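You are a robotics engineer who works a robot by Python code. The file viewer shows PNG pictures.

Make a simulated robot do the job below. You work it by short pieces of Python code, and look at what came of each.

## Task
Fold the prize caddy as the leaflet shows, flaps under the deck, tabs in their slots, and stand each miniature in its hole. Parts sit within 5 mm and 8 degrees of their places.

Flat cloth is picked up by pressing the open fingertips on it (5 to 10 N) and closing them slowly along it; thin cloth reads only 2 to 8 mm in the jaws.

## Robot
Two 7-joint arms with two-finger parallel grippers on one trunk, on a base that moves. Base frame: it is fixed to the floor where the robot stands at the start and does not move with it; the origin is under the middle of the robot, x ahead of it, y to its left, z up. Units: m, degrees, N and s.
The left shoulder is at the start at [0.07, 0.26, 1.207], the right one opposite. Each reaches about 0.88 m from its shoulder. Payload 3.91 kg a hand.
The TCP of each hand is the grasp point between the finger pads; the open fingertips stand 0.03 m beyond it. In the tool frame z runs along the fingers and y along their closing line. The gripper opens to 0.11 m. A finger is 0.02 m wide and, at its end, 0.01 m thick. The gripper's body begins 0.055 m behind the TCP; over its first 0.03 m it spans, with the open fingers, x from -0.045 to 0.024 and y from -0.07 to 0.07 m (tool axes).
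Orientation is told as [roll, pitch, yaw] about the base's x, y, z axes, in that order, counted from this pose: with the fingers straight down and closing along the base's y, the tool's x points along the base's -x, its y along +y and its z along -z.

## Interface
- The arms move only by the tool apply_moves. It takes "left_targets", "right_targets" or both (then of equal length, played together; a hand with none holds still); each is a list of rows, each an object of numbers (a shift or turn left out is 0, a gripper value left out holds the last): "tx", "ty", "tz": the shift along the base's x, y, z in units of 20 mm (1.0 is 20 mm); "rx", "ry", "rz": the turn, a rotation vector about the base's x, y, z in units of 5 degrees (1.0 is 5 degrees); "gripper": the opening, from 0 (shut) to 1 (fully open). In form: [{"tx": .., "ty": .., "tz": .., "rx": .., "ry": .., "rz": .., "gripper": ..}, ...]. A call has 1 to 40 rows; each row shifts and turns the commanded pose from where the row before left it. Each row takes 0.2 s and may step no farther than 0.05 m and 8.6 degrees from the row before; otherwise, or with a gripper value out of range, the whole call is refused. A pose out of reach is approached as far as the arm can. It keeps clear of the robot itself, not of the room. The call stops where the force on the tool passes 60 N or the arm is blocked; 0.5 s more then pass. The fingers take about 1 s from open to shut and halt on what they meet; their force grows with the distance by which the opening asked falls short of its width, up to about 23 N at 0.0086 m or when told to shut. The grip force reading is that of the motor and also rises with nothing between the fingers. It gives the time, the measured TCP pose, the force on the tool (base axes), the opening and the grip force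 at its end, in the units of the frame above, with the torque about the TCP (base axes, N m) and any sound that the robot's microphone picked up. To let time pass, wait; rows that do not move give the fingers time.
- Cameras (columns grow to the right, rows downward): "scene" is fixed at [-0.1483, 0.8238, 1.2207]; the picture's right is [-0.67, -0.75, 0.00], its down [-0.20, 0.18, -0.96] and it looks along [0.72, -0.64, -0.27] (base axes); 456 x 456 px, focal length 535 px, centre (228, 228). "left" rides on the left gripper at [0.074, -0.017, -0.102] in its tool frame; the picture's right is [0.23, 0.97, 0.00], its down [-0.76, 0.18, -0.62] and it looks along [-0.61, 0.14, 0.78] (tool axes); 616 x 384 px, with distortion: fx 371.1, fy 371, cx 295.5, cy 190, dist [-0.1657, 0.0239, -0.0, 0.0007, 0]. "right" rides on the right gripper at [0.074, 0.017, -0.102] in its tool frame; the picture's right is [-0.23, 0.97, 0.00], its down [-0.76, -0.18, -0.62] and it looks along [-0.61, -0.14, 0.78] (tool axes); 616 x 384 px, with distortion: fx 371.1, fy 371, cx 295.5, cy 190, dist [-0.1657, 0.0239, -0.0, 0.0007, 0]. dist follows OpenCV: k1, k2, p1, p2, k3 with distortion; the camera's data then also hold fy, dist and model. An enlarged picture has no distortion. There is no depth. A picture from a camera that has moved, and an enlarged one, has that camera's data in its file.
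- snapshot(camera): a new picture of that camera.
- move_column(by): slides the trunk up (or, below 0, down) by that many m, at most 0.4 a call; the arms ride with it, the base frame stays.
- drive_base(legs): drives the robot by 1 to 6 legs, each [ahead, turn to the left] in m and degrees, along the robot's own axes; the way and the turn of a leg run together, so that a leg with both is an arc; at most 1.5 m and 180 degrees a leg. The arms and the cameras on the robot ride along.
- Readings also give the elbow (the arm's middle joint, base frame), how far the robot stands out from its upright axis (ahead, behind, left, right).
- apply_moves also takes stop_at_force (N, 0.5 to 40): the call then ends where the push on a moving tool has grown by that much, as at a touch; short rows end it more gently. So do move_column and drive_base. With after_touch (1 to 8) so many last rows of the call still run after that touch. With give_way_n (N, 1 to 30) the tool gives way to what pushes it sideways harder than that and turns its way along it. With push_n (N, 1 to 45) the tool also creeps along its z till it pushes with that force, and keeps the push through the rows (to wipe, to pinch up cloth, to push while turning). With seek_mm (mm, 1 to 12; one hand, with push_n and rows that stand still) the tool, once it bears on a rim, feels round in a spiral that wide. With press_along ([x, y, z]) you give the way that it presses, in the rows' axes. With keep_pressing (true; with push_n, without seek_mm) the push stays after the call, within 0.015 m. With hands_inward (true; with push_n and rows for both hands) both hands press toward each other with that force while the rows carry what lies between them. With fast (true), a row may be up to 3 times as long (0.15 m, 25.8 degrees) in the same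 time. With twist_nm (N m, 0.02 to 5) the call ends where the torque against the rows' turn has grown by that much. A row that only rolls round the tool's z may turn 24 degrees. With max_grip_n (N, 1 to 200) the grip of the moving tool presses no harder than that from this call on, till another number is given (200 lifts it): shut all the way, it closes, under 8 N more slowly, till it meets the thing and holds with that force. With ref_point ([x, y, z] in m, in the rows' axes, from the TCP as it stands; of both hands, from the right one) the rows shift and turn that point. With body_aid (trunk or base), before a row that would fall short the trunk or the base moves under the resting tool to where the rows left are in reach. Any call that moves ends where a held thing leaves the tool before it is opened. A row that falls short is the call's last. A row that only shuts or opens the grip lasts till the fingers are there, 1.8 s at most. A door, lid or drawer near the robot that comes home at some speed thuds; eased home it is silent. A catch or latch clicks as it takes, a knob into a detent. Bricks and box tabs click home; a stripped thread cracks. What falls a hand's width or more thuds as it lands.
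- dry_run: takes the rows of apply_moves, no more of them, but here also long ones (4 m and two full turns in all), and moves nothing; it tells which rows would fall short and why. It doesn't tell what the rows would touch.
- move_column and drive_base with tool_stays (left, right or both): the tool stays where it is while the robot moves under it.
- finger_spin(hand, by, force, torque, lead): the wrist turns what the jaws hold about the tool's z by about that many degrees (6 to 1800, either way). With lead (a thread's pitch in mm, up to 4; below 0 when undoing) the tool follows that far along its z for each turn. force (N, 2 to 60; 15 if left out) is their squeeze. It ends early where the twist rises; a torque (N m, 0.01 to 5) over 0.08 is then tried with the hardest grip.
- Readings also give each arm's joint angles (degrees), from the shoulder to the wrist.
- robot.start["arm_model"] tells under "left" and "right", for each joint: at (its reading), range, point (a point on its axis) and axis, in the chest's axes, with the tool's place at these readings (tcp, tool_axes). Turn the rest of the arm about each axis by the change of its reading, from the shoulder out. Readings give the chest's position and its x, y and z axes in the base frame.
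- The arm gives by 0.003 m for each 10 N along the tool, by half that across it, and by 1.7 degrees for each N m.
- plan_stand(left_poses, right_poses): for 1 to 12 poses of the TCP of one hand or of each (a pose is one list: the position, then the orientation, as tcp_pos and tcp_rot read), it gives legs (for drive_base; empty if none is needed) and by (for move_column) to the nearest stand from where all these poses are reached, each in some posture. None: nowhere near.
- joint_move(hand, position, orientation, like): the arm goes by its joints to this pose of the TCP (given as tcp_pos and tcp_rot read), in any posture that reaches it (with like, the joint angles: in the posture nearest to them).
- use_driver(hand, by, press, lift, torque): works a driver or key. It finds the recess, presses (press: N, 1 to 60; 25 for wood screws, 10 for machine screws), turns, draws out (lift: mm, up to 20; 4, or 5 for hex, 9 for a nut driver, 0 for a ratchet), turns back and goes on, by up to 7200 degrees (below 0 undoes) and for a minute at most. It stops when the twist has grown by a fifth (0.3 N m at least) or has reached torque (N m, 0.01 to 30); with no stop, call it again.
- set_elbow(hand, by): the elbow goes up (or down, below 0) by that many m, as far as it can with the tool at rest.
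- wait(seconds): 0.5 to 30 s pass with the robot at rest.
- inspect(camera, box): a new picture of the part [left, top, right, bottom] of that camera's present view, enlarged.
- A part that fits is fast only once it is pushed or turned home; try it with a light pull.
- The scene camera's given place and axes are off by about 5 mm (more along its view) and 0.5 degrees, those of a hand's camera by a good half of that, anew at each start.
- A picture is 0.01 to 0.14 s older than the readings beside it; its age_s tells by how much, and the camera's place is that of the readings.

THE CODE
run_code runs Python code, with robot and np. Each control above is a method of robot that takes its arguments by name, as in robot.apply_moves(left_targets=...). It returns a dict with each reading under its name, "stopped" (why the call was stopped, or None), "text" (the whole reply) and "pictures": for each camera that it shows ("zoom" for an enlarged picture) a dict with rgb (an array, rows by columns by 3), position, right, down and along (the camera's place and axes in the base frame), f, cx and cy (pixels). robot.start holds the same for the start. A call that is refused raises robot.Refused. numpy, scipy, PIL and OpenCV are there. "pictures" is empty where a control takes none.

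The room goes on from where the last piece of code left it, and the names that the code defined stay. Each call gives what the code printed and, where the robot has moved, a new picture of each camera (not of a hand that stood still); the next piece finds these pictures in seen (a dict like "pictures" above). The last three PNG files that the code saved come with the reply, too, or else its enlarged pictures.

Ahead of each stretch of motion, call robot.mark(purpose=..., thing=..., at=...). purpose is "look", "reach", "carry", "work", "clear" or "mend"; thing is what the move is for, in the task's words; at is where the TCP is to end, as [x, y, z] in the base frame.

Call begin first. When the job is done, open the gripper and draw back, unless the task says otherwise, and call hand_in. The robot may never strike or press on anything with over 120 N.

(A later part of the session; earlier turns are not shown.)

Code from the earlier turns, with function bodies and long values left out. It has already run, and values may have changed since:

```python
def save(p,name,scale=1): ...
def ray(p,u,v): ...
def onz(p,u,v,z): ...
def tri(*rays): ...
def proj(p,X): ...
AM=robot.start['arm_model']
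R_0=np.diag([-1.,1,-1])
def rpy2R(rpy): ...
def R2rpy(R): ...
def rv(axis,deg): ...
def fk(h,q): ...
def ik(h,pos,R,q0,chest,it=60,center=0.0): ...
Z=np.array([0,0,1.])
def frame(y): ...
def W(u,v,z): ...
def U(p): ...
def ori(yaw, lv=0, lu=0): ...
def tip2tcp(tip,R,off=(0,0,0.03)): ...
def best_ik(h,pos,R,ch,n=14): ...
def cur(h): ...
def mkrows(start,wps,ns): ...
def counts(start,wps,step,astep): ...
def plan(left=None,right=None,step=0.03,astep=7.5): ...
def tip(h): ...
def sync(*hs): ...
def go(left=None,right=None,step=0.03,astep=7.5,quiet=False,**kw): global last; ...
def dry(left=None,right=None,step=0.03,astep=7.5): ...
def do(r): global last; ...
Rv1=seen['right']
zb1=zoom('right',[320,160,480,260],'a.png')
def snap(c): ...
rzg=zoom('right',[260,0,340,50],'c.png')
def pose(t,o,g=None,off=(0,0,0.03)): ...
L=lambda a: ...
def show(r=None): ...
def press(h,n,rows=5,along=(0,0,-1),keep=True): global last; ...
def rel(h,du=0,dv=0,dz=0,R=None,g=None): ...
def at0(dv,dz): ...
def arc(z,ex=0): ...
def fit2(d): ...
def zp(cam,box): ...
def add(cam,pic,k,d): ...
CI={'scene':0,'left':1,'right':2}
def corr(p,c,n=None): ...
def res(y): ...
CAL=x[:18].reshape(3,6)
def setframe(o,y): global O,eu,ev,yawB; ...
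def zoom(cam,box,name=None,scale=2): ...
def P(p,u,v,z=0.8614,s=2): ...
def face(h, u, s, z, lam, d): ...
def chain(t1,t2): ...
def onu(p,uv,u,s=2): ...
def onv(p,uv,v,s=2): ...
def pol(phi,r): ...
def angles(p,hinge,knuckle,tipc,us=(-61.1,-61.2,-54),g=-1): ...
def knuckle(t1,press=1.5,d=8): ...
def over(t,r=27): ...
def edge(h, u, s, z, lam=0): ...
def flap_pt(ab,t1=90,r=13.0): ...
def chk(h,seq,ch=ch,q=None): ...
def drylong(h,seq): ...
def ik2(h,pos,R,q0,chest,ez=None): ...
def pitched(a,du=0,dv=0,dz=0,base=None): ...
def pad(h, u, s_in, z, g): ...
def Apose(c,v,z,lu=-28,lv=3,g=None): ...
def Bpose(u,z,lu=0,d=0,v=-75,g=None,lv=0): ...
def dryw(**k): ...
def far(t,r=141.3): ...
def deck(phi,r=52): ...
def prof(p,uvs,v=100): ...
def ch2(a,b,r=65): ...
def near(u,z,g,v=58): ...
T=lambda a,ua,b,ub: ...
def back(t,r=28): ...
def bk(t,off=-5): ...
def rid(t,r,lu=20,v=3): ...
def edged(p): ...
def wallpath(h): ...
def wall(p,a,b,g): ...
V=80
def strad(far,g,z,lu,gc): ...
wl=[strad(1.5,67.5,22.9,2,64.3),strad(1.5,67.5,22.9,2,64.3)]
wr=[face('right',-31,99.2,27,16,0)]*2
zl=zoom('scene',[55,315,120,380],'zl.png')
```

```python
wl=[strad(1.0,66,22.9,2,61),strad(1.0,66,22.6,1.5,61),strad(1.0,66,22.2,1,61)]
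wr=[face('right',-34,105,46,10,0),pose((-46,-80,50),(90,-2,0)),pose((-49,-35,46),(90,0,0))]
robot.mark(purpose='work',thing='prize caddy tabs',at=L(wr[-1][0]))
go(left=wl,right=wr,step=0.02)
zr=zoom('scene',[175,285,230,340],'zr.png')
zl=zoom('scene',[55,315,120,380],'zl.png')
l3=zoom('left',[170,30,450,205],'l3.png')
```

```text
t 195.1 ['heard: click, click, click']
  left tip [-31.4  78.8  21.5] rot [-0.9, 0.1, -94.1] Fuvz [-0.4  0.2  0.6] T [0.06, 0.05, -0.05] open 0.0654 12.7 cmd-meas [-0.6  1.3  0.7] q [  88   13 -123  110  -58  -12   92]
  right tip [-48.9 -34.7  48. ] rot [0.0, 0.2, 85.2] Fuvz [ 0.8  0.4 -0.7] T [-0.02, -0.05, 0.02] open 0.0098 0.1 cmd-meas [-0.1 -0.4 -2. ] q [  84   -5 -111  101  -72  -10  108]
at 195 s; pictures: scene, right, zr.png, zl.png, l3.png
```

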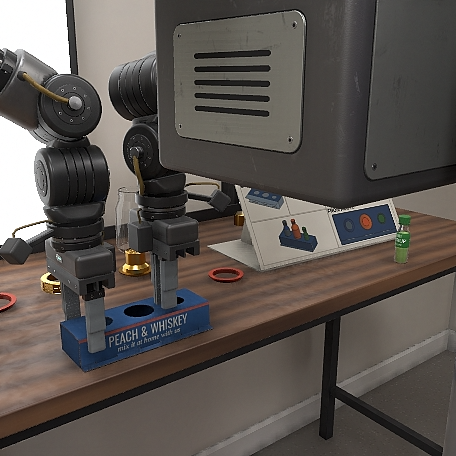

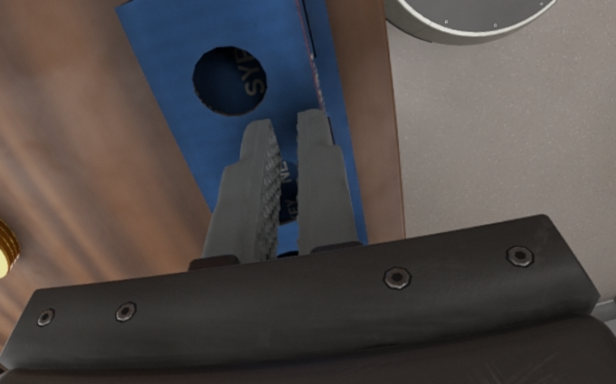

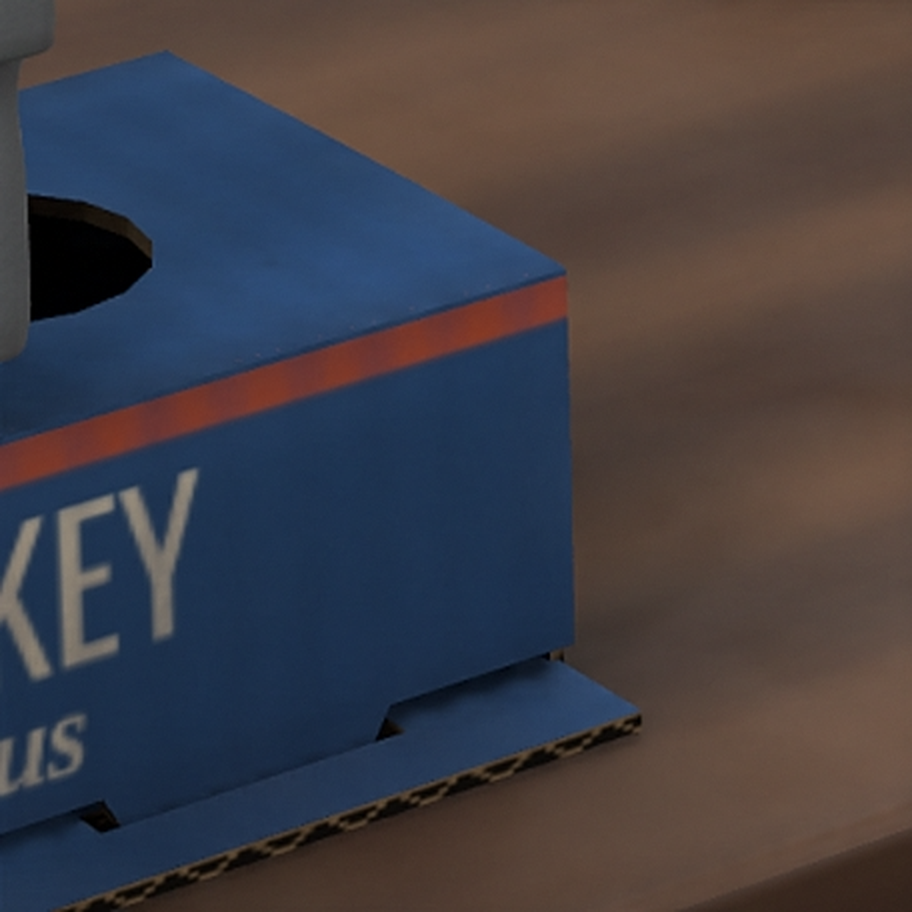

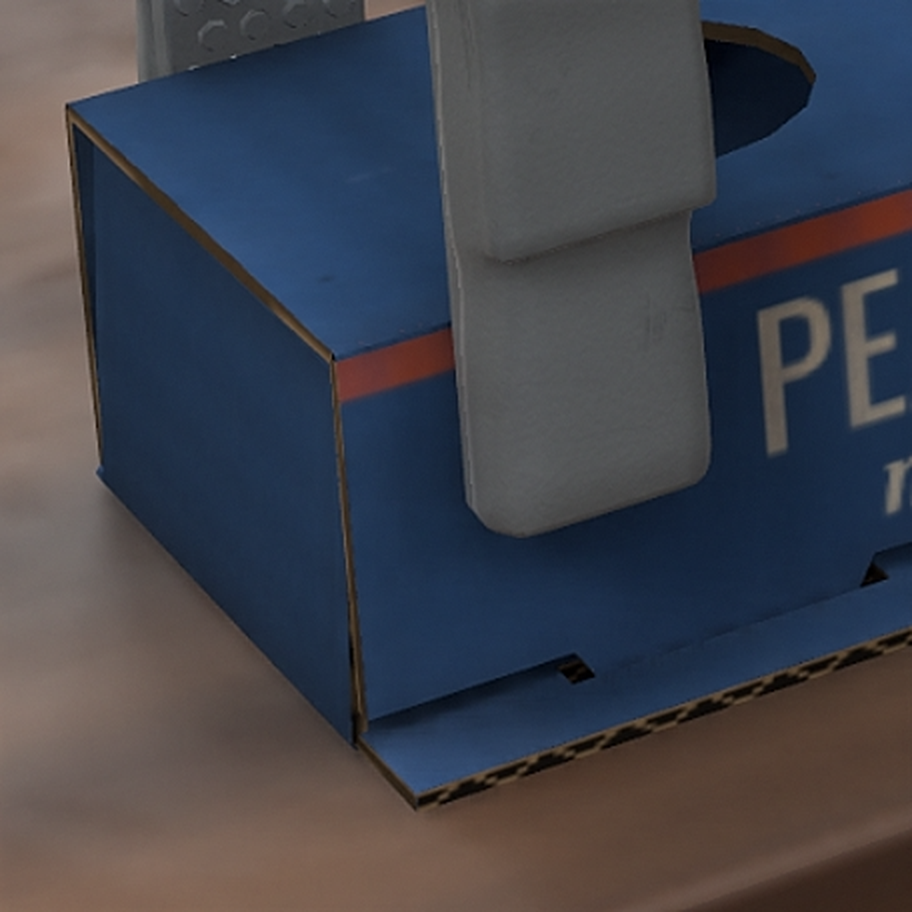

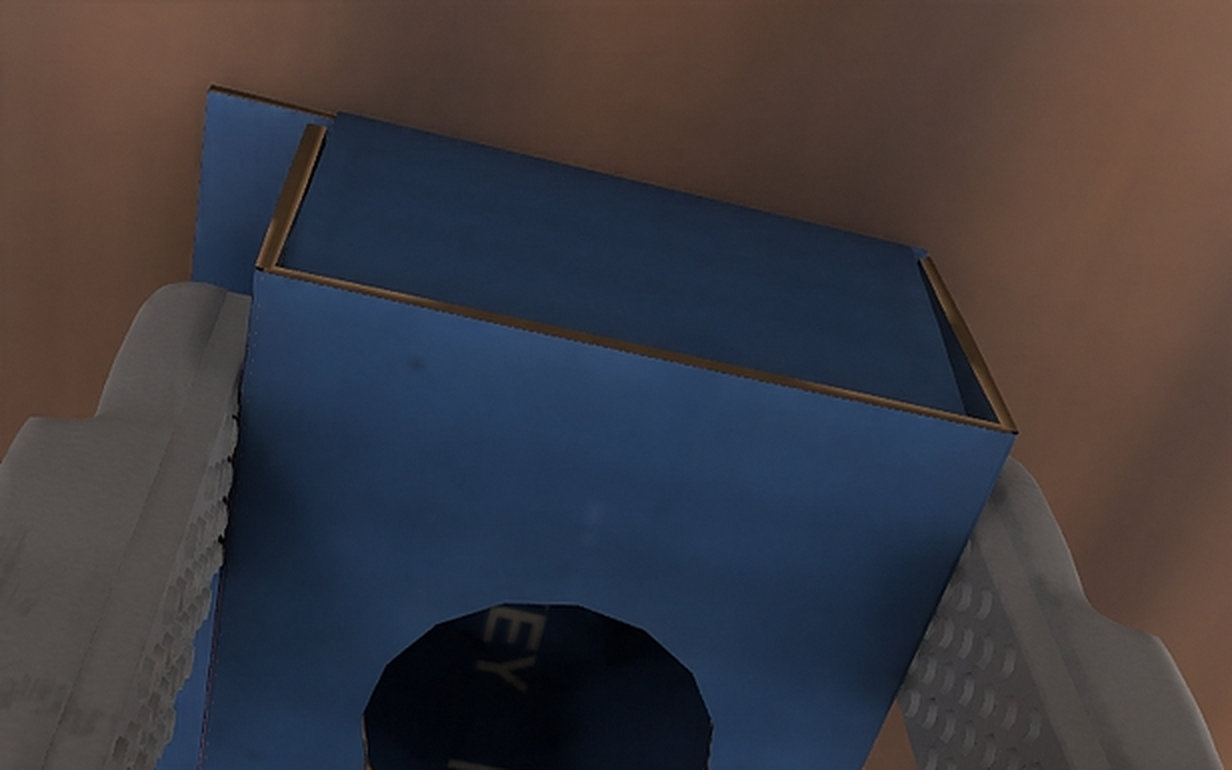

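```python
wl=[strad(1.0,66,21.7,0,61)]
wr=[pose((-49,-35,36),(90,0,0))]
robot.mark(purpose='work',thing='prize caddy tabs',at=L(wr[-1][0]))
go(left=wl,right=wr,step=0.003,stop_at_force=8)
zr=zoom('scene',[175,285,230,340],'zr.png')
zl=zoom('scene',[55,315,120,380],'zl.png')
```

```text
t 196.6 ["stopped in row 4 (right hand): the force on the tool changed by as much as was asked; the commanded pose now lies on the row's line, as far along as the tool got"]
  left tip [-32.1  80.   21.6] rot [-0.3, 0.1, -94.2] Fuvz [ 1.  -0.4  0.7] T [0.06, 0.02, 0.02] open 0.0654 12.2 cmd-meas [ 0.  0. -0.] q [  88   13 -124  111  -58  -14   93]
  right tip [-46.6 -35.   41. ] rot [-0.1, 0.2, 85.2] Fuvz [0.4 0.3 1.3] T [-0.01, 0.01, 0.02] open 0.0098 0.2 cmd-meas [ 0. -0.  0.] q [  83   -5 -111  100  -71  -11  107]
at 197 s; pictures: scene, right, zr.png, zl.png
```

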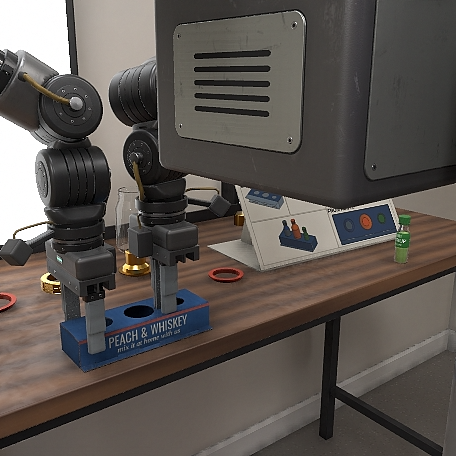

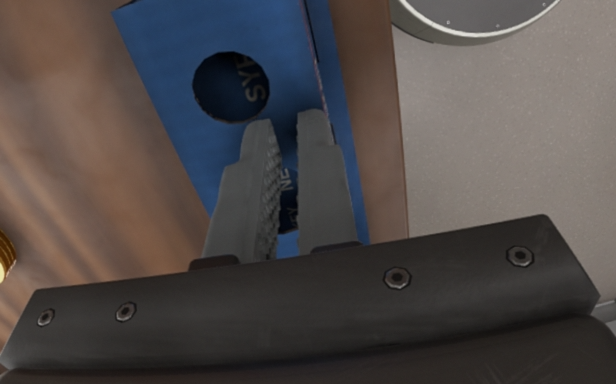

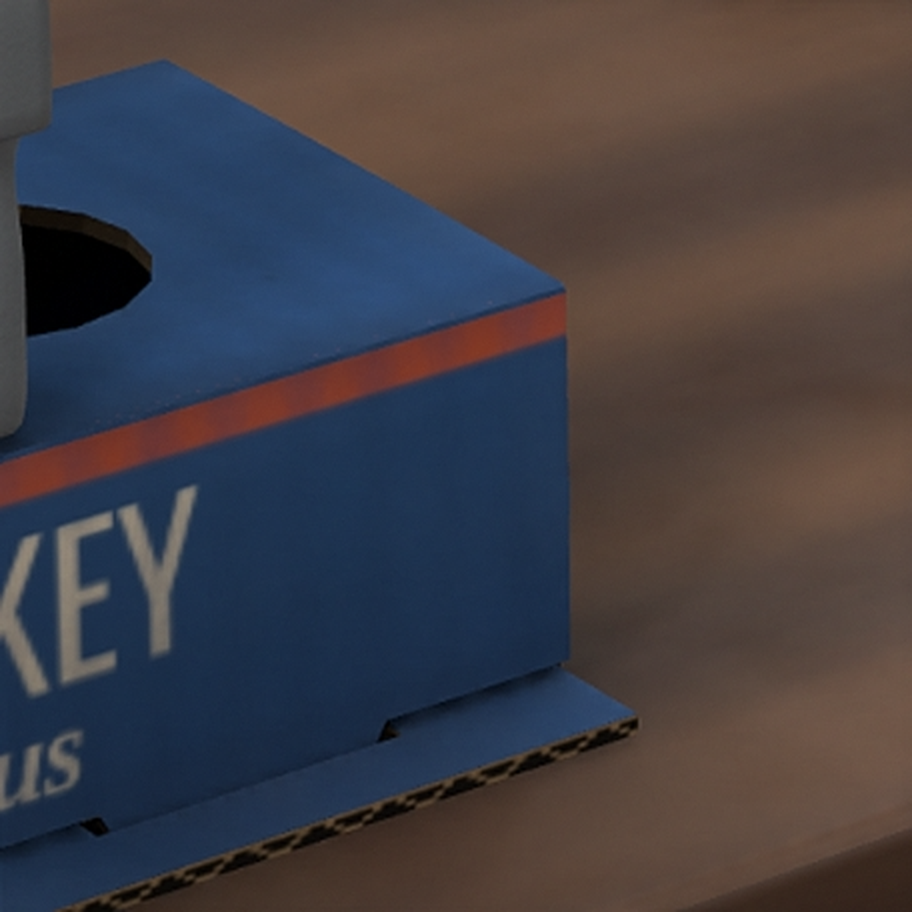

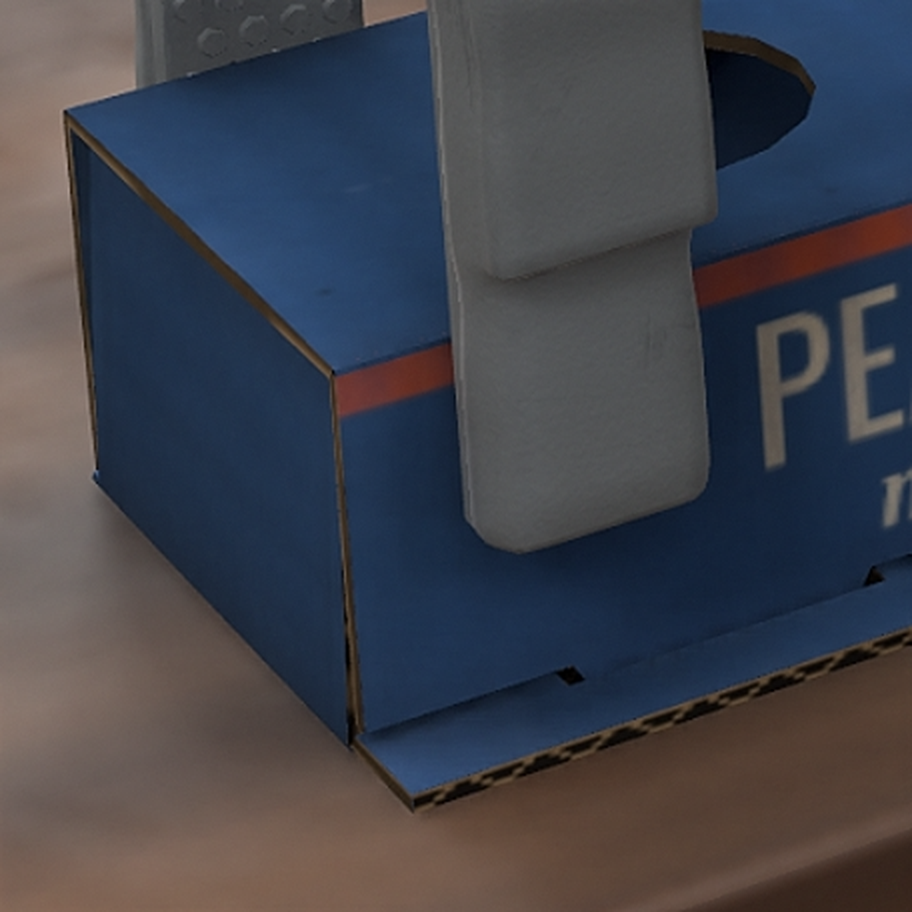

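```python
wl=[rel('left',g=0.74),rel('left',dz=1,g=0.74),rel('left',dz=4),rel('left',dz=40,dv=12)]
wr=[rel('right'),rel('right'),rel('right',dz=4),rel('right',dz=40,dv=-35)]
robot.mark(purpose='clear',thing='prize caddy',at=L(wl[-1][0]))
go(left=wl,right=wr,step=0.02)
s3=zoom('scene',[50,260,230,400],'s3.png')
l3=zoom('left',[130,60,430,250],'l3.png')
r3=zoom('right',[100,40,420,240],'r3.png')
```

```text
t 198.9 []
  left tip [-31.4  91.1  62.1] rot [0.0, 0.0, -94.1] Fuvz [-0.1 -0.3 -0.6] T [0.0, -0.03, 0.01] open 0.0809 0.0 cmd-meas [-0.5  0.8 -0.5] q [  92   16 -122  116  -60  -12   95]
  right tip [-49.6 -70.5  79.7] rot [0.0, 0.1, 85.2] Fuvz [-0.2 -0.4  0. ] T [-0.01, -0.04, 0.0] open 0.0098 0.2 cmd-meas [3.  0.5 1.3] q [  89    0 -112  110  -70   -8  111]
at 199 s; pictures: scene, right, left, s3.png, l3.png, r3.png
```

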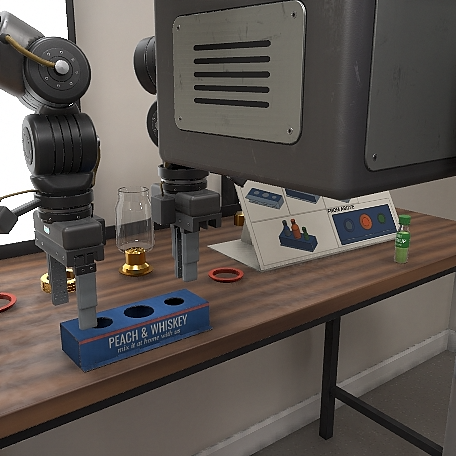

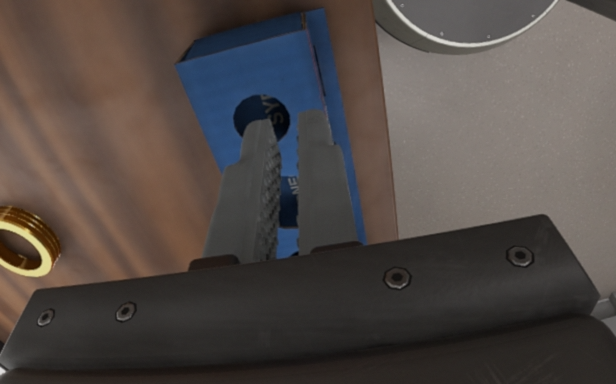

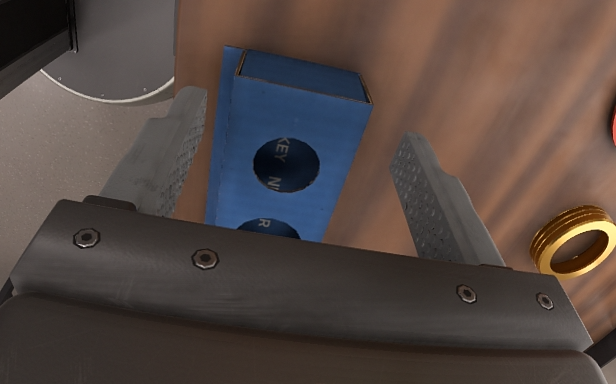

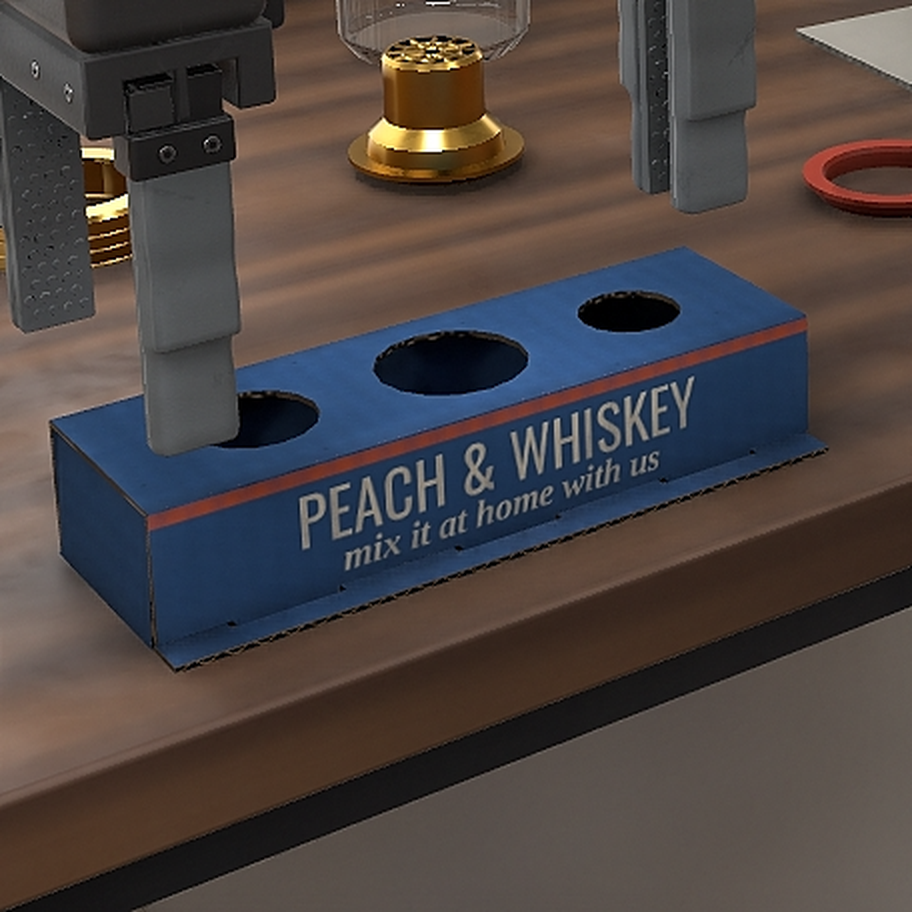

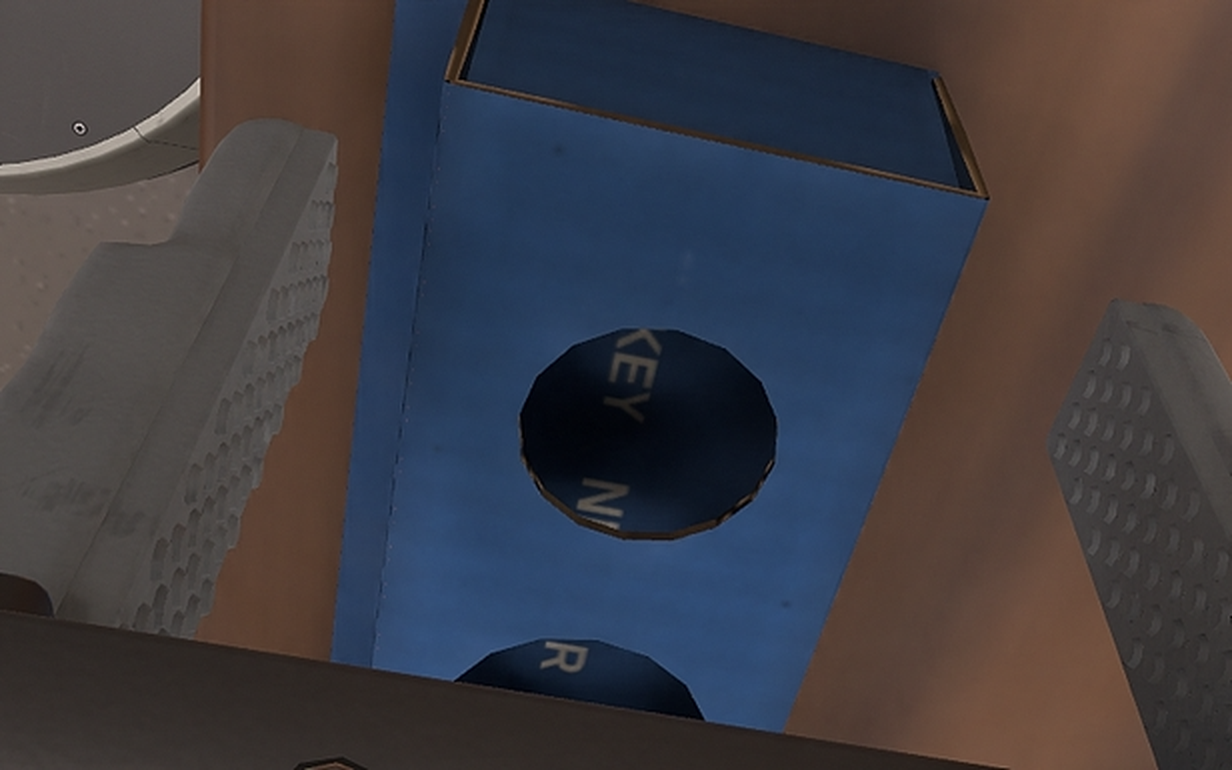

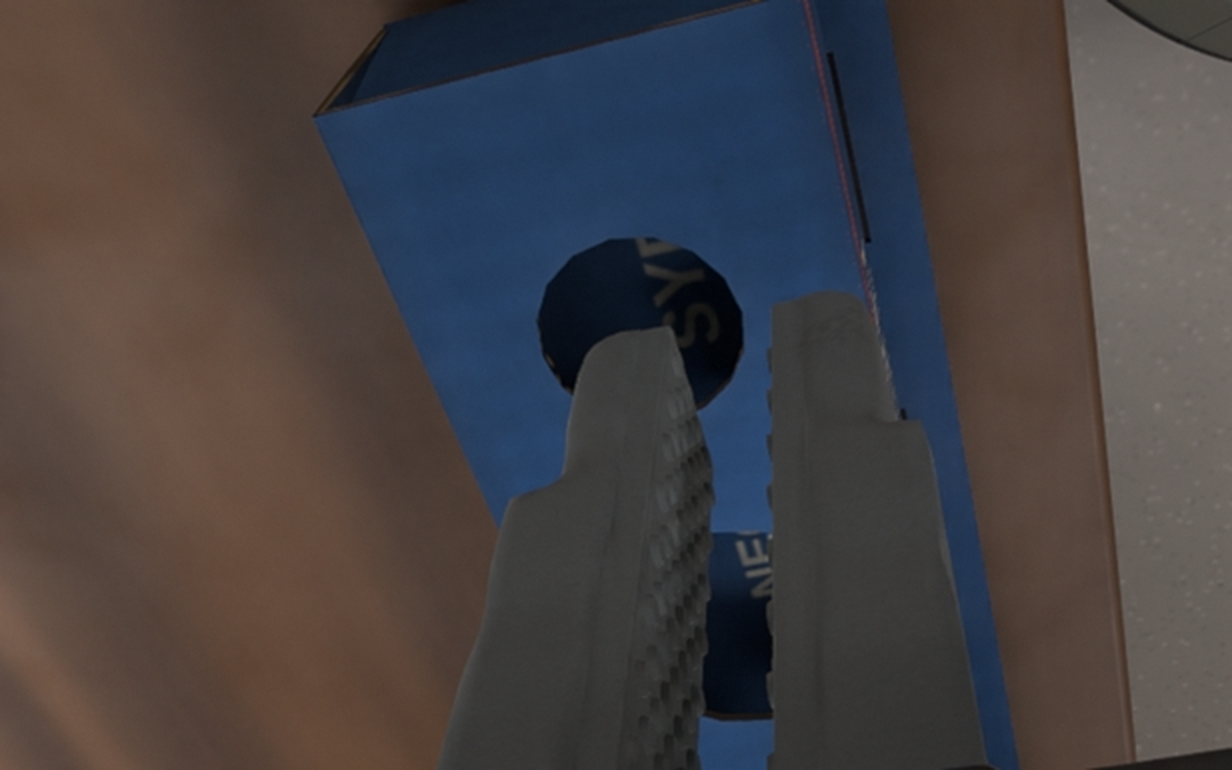

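```python
zl=zoom('scene',[55,315,120,380],'zl.png')
l3=zoom('left',[215,25,385,131],'l3.png')
r3=zoom('right',[170,0,340,106],'r3.png')
```

```text
at 199 s; pictures: zl.png, l3.png, r3.png
```

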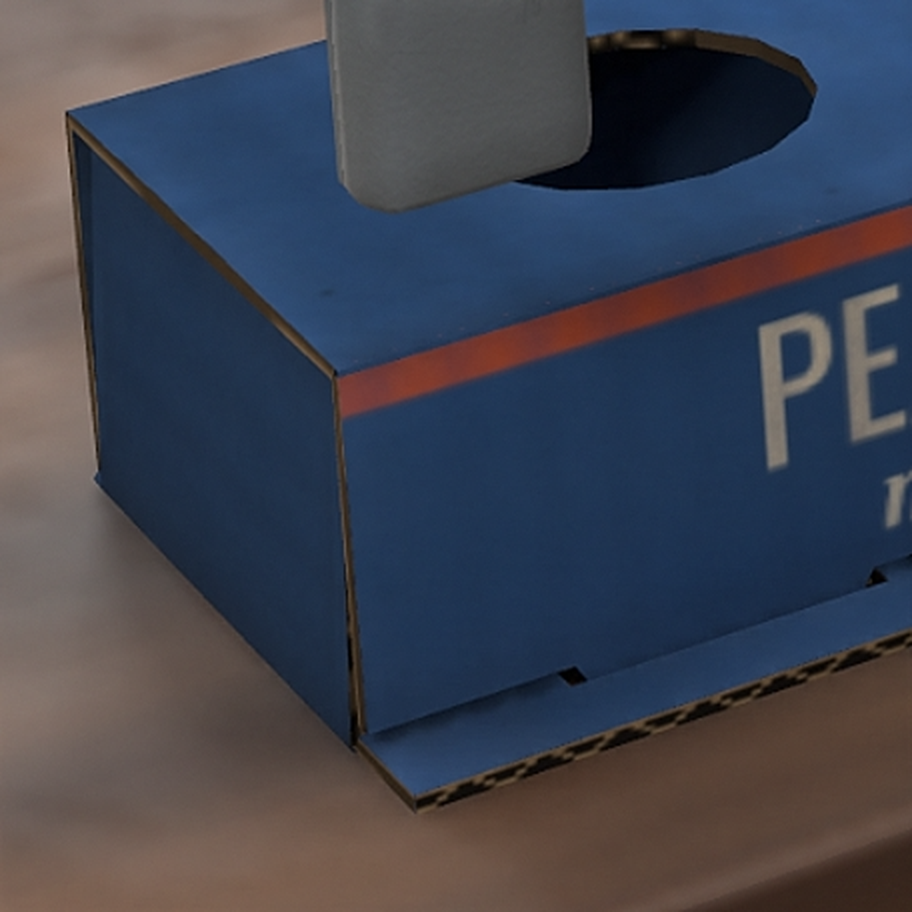

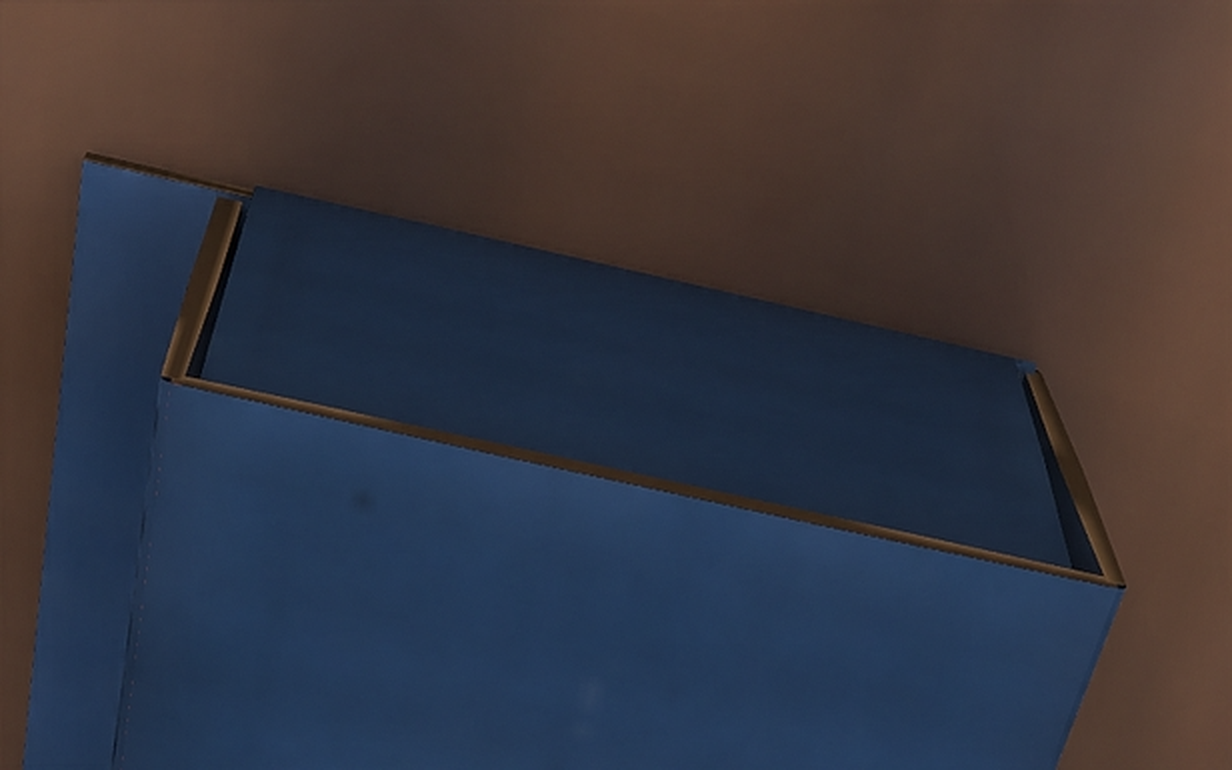

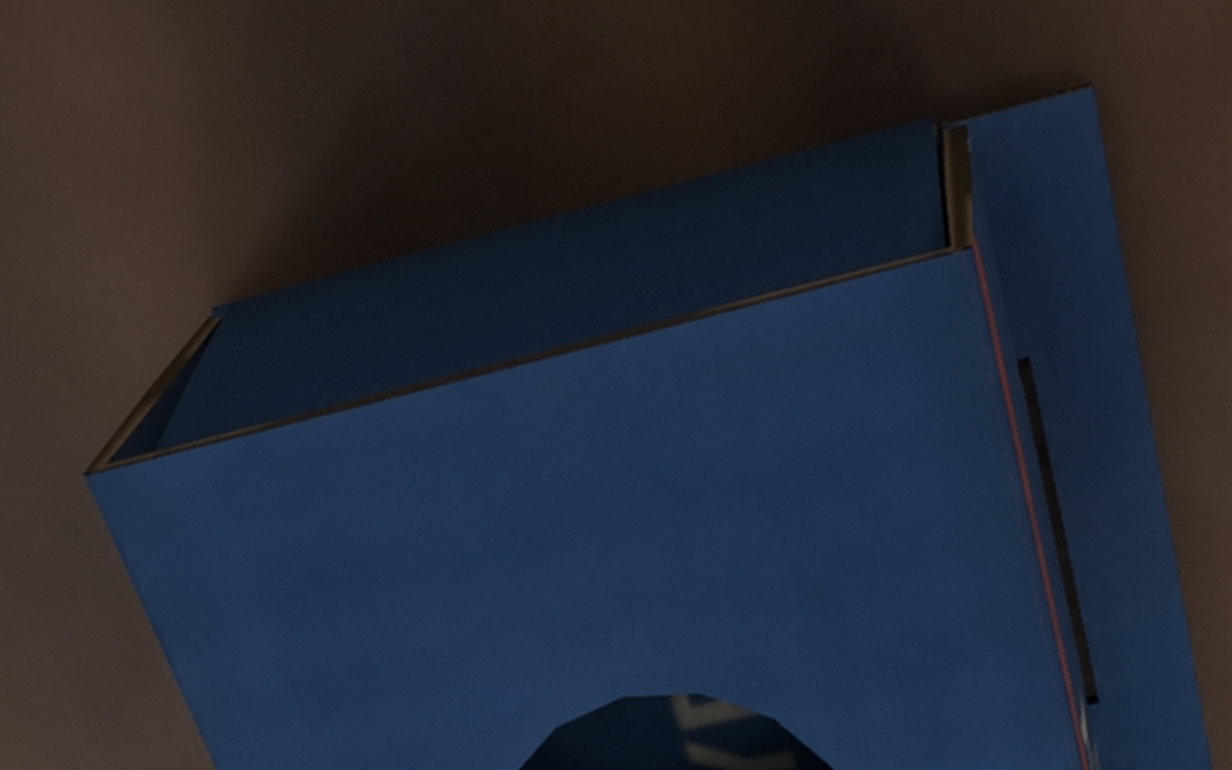

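```python
def Pz(p,uv,z): return U(P(p,uv[0],uv[1],0.8595+z/1000))
print('scene: floor',Pz(zl,(415,796),1.9),Pz(zl,(358,737),1.9),Pz(zl,(97,474),1.9))
print('tri ridge',T(zl,(67,111),l3,(1124,587)),'h3',T(zl,(336,374),l3,(164,379)),'front bottom',T(zl,(369,734),l3,(218,197)),'frontL',T(zl,(415,796),l3,(84,160)))
for n,p,pts in (('L',l3,dict(front=((84,160),1.9),hf=((256,186),1.9),hb=((1018,360),1.9),b_in_bot=((1026,375),2.5),b_in_top=((1103,574),37.5),f_in_bot=((241,202),2.5),f_in_top=((187,375),37.5),ridge=((1124,587),39.5),h3=((164,379),39.5))),('R',r3,dict(front=((1092,89),1.9),hf=((934,119),1.9),hb=((228,306),1.9),b_in_bot=((220,318),2.5),b_in_top=((108,463),37.5),f_in_bot=((944,129),2.5),f_in_top=((950,247),37.5),ridge=((86,475),39.5),h3=((972,247),39.5)))):
    print(n,{k:Pz(p,*v) for k,v in pts.items()})
print('L wall back edge',[onu(l3,uv,Pz(l3,(1018,360),1.9)[0]) for uv in [(1018,360),(1071,566)]],'front',[onu(l3,uv,Pz(l3,(256,186),1.9)[0]) for uv in [(256,186),(201,376)]])
print('R wall back edge',[onu(r3,uv,Pz(r3,(228,306),1.9)[0]) for uv in [(228,306),(159,448)]])
```

```text
scene: floor [-74.  100.4   1.9] [-61.4 100.5   1.9] [  0.3 101.5   1.9]
tri ridge [  0.8 100.2  40.2] h3 [-63.4  99.6  39.4] front bottom [-63.9  99.5   3.6] frontL [-74.1  99.5   2.2]
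L {'front': array([-74.3,  98.4,   1.9]), 'hf': array([-61.5,  99.4,   1.9]), 'hb': array([-1.3, 99.7,  1.9]), 'b_in_bot': array([-0.4, 98.9,  2.5]), 'b_in_top': array([-0. , 98.7, 37.5]), 'f_in_bot': array([-62.4,  98.2,   2.5]), 'f_in_top': array([-62.3,  98.4,  37.5]), 'ridge': array([ 1. , 99. , 39.5]), 'h3': array([-63.5,  98.7,  39.5])}
R {'front': array([-72.2, -98.2,   1.9]), 'hf': array([-59.6, -99. ,   1.9]), 'hb': array([  0.7, -98.5,   1.9]), 'b_in_bot': array([  1.5, -97.9,   2.5]), 'b_in_top': array([  1.9, -97.8,  37.5]), 'f_in_bot': array([-60.2, -98.2,   2.5]), 'f_in_top': array([-60.2, -98.2,  37.5]), 'ridge': array([  3. , -97.8,  39.5]), 'h3': array([-61.7, -98.4,  39.5])}
L wall back edge [array([-1.3, 99.7,  1.9]), array([-1.3, 97.4, 34.2])] front [array([-61.5,  99.5,   2.2]), array([-61.5,  97.8,  35.7])]
R wall back edge [array([  0.7, -98.5,   1.9]), array([  0.7, -96. ,  29.9])]
at 199 s; pictures: none, as the robot has not moved
```

```python
zg=zoom('scene',[372,208,432,268],'zg.png')
zlf=zoom('scene',[255,185,405,275],'zlf.png')
save(rzg,'rzg.png',2)
print(rzg.keys(), rzg['position'])
```

```text
dict_keys(['position', 'right', 'down', 'along', 'f', 'cx', 'cy', 'age_s', 'rgb']) [ 0.3066 -0.1007  1.3449]
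at 199 s; pictures: zg.png, zlf.png, rzg.png
```

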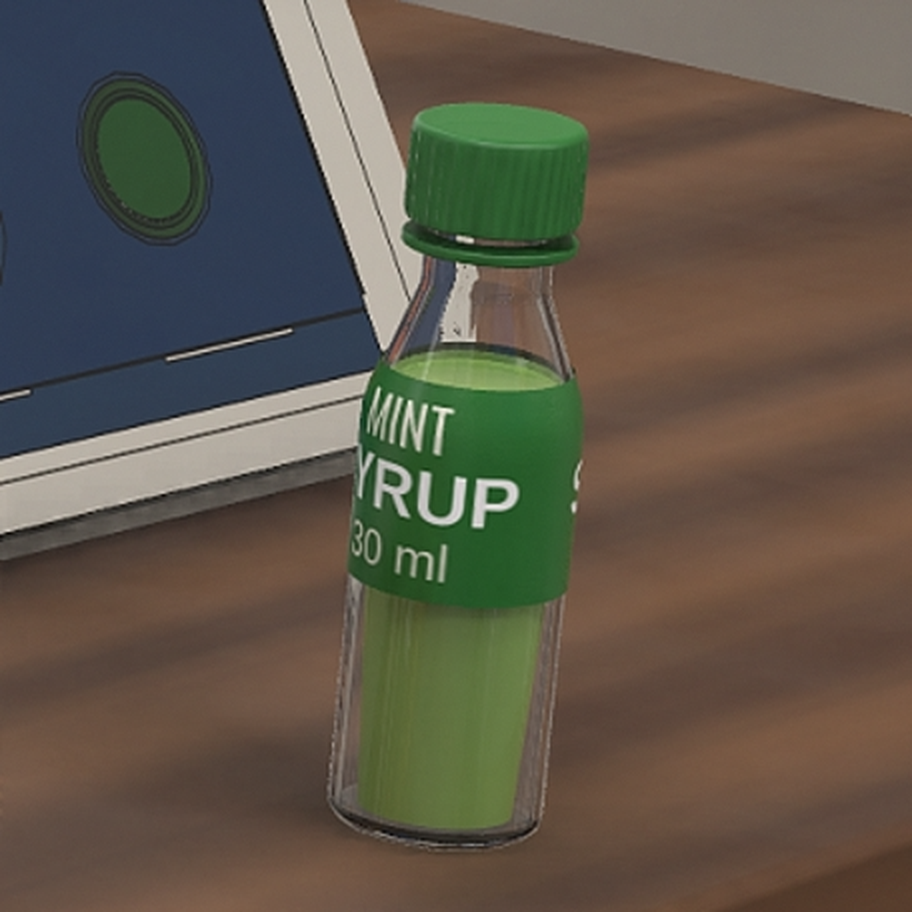

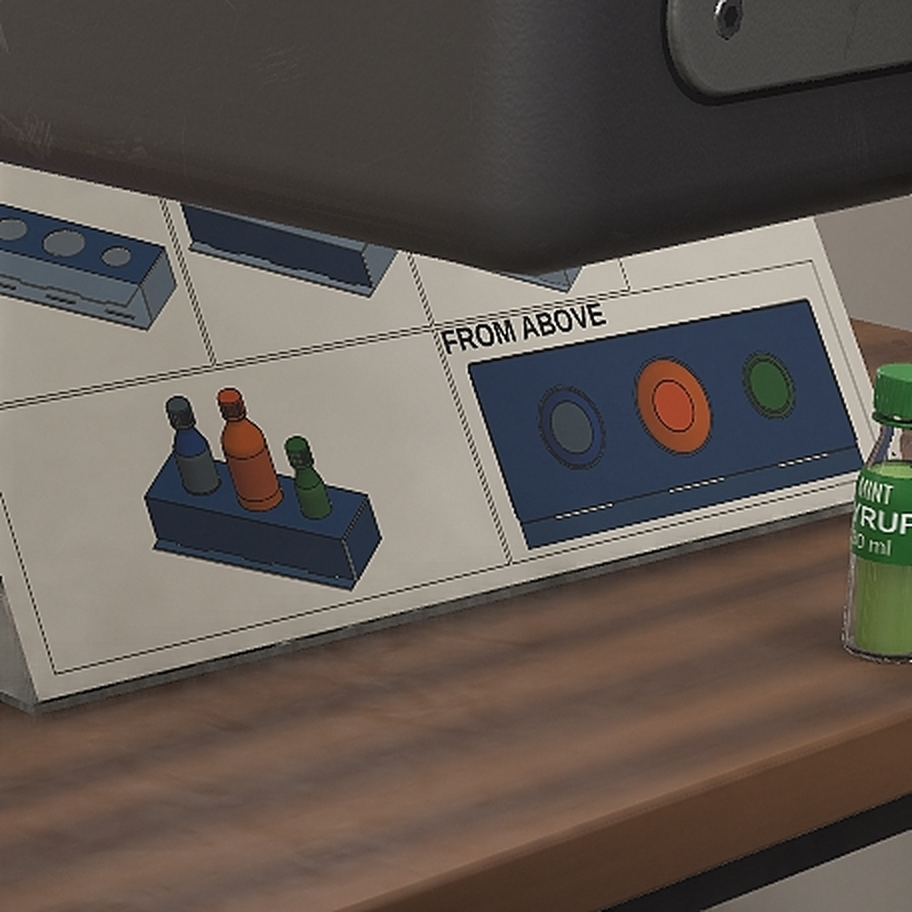

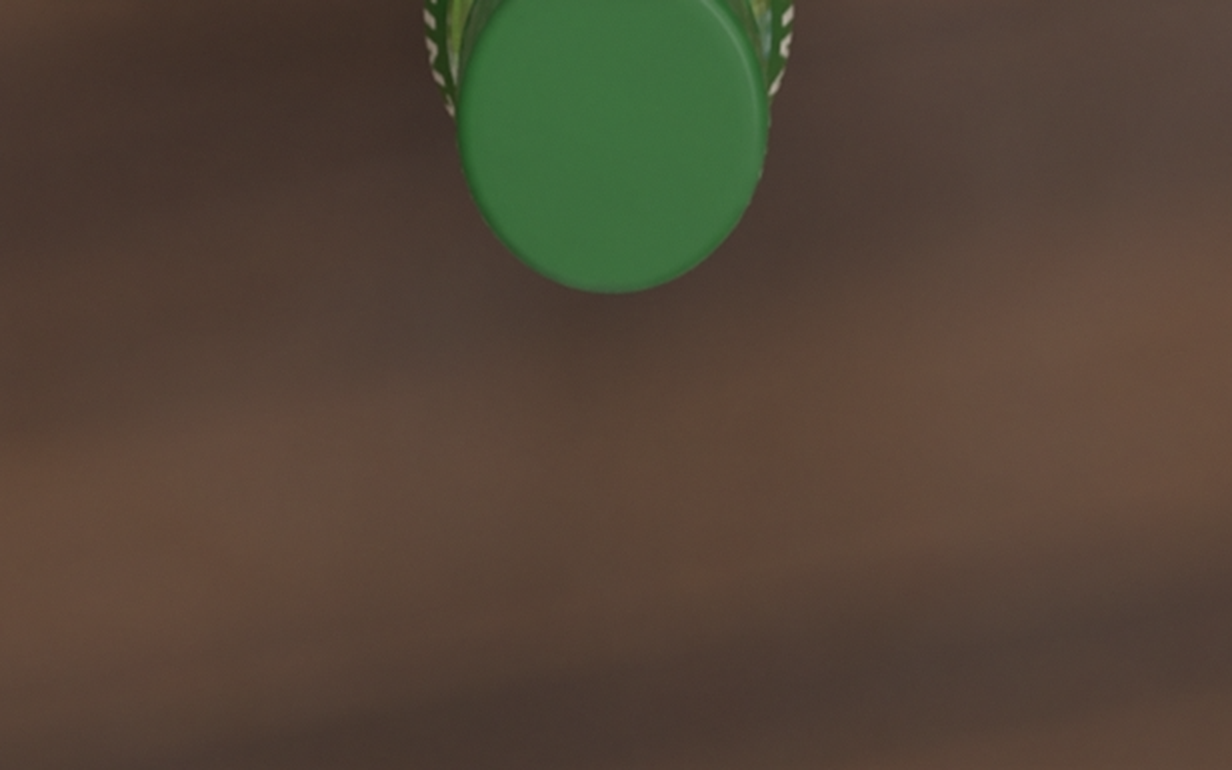

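```python
rg_=corr(rzg,CAL[CI['right']])
G,e=tri(ray(zg,501/2,124/2),ray(rg_,612/2,115/2)); print(G,e)
print('base',onz(zg,436/2,812/2,0.8595))
dist=(G-zg['position'])@zg['along']; k=dist/zg['f']/2*1000*np.cos(np.arctan((402-228)/535))
print('cap d',178*k,'body d',222*k,'cap h',100*k/0.96)
save(Rv1,'Rv1.png',2); save(zb1,'zb1.png',2)
print(np.round(AM['right']['range']),np.round(AM['left']['range']))
```

```text
[ 0.3848 -0.1159  0.9546] [0.0006910632408516753, 0.0006910632408515749]
base [ 0.387  -0.1187  0.8595]
cap d 21.879633052250725 body d 27.28808167190821 cap h 12.804092376083057
[[ -66.  170.]
 [ -23.  147.]
 [-147.  147.]
 [   2.  144.]
 [ -84.   84.]
 [-115.  115.]
 [-172.  172.]] [[ -66.  170.]
 [ -23.  147.]
 [-147.  147.]
 [   2.  144.]
 [ -84.   84.]
 [-115.  115.]
 [-172.  172.]]
at 199 s; pictures: Rv1.png, zb1.png
```

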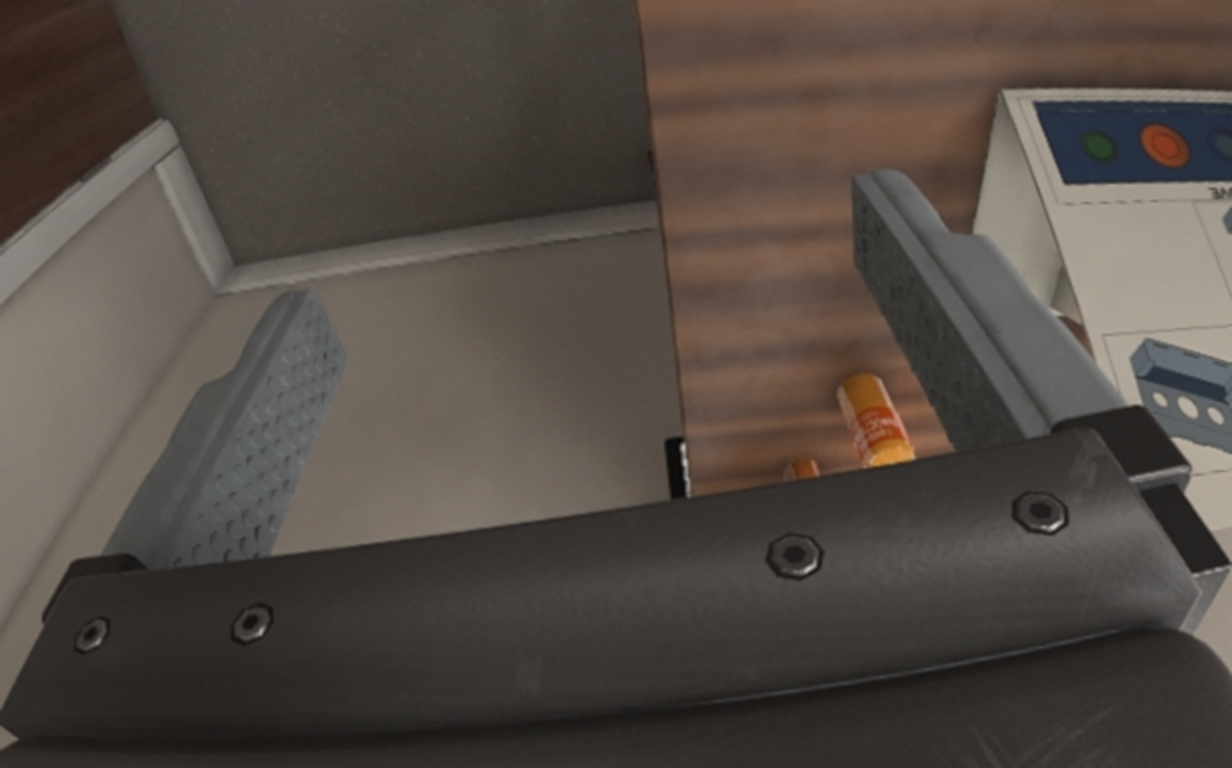

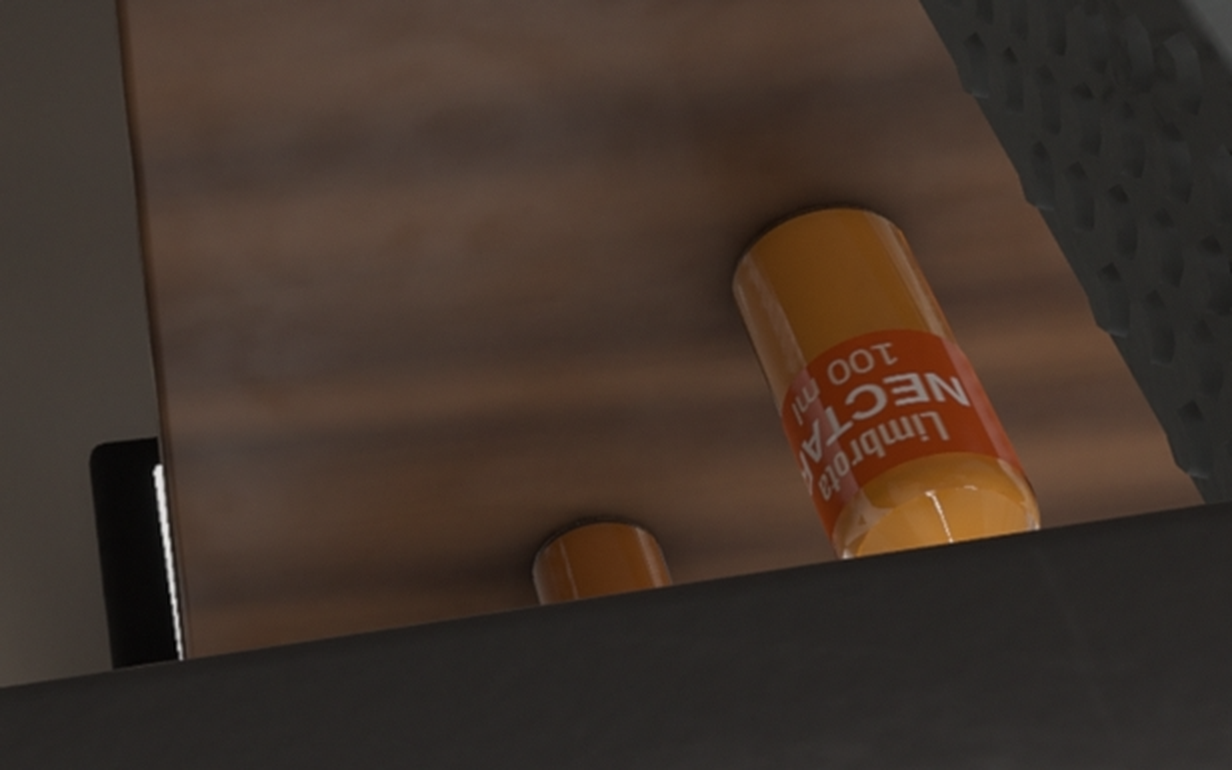

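```python
TZ=0.8595
def wp_(x,y,z,yaw,g=None,lean=None):
    R=rv(Z,yaw)@R_0
    if lean is not None: R=lean@R
    p=tip2tcp(np.array([x,y,z]),R,(0,0,0.03))
    return (p,R) if g is None else (p,R,g)
Gx,Gy=0.3852,-0.1165
wr=[wp_(0.42,0.255,TZ+0.11,65,0.5),wp_(Gx,Gy+0.03,TZ+0.125,-2),wp_(Gx,Gy,TZ+0.11,-5),wp_(Gx,Gy,TZ+0.044,-5)]
wl=[wp_(0.44,0.565,TZ+0.15,-94,0.55),wp_(0.42,0.58,TZ+0.24,-94),wp_(0.42,0.58,TZ+0.24,-94),wp_(0.42,0.58,TZ+0.24,-94)]
dry(left=wl,right=wr,step=0.04)
```

```text
16 rows: every row is in reach
at 199 s; pictures: scene
```

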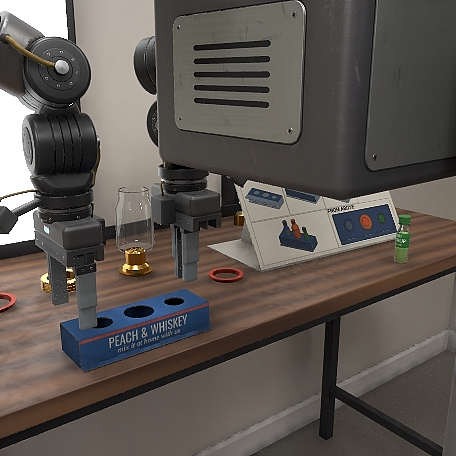

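```python
wr[0]=wp_(0.425,0.29,TZ+0.105,70,0.5)
robot.mark(purpose='reach',thing='syrup miniature',at=L(wr[-1][0]))
go(left=wl[:1],right=wr[:1],step=0.035)
r3=zoom('right',[170,100,400,245],'r3.png')
l3=zoom('left',[170,40,450,245],'l3.png')
s3=zoom('scene',[55,280,220,380],'s3.png')
```

```text
t 200.7 []
  left tip [-52.7 106.7 149.8] rot [0.1, -0.1, -94.1] Fuvz [-0.7 -0.6  0. ] T [-0.01, -0.01, 0.0] open 0.0604 0.0 cmd-meas [-1.4  1.3  0.2] q [ 103   19 -118  130  -64   -4  104]
  right tip [ -51.  -166.6  104.9] rot [-0.1, -0.1, 70.2] Fuvz [-0.3  0.5  0.5] T [0.02, 0.01, -0.03] open 0.0549 0.1 cmd-meas [ 3.  -0.7  0.1] q [  92   15 -112  125  -72  -11  125]
at 201 s; pictures: scene, right, left, r3.png, l3.png, s3.png
```

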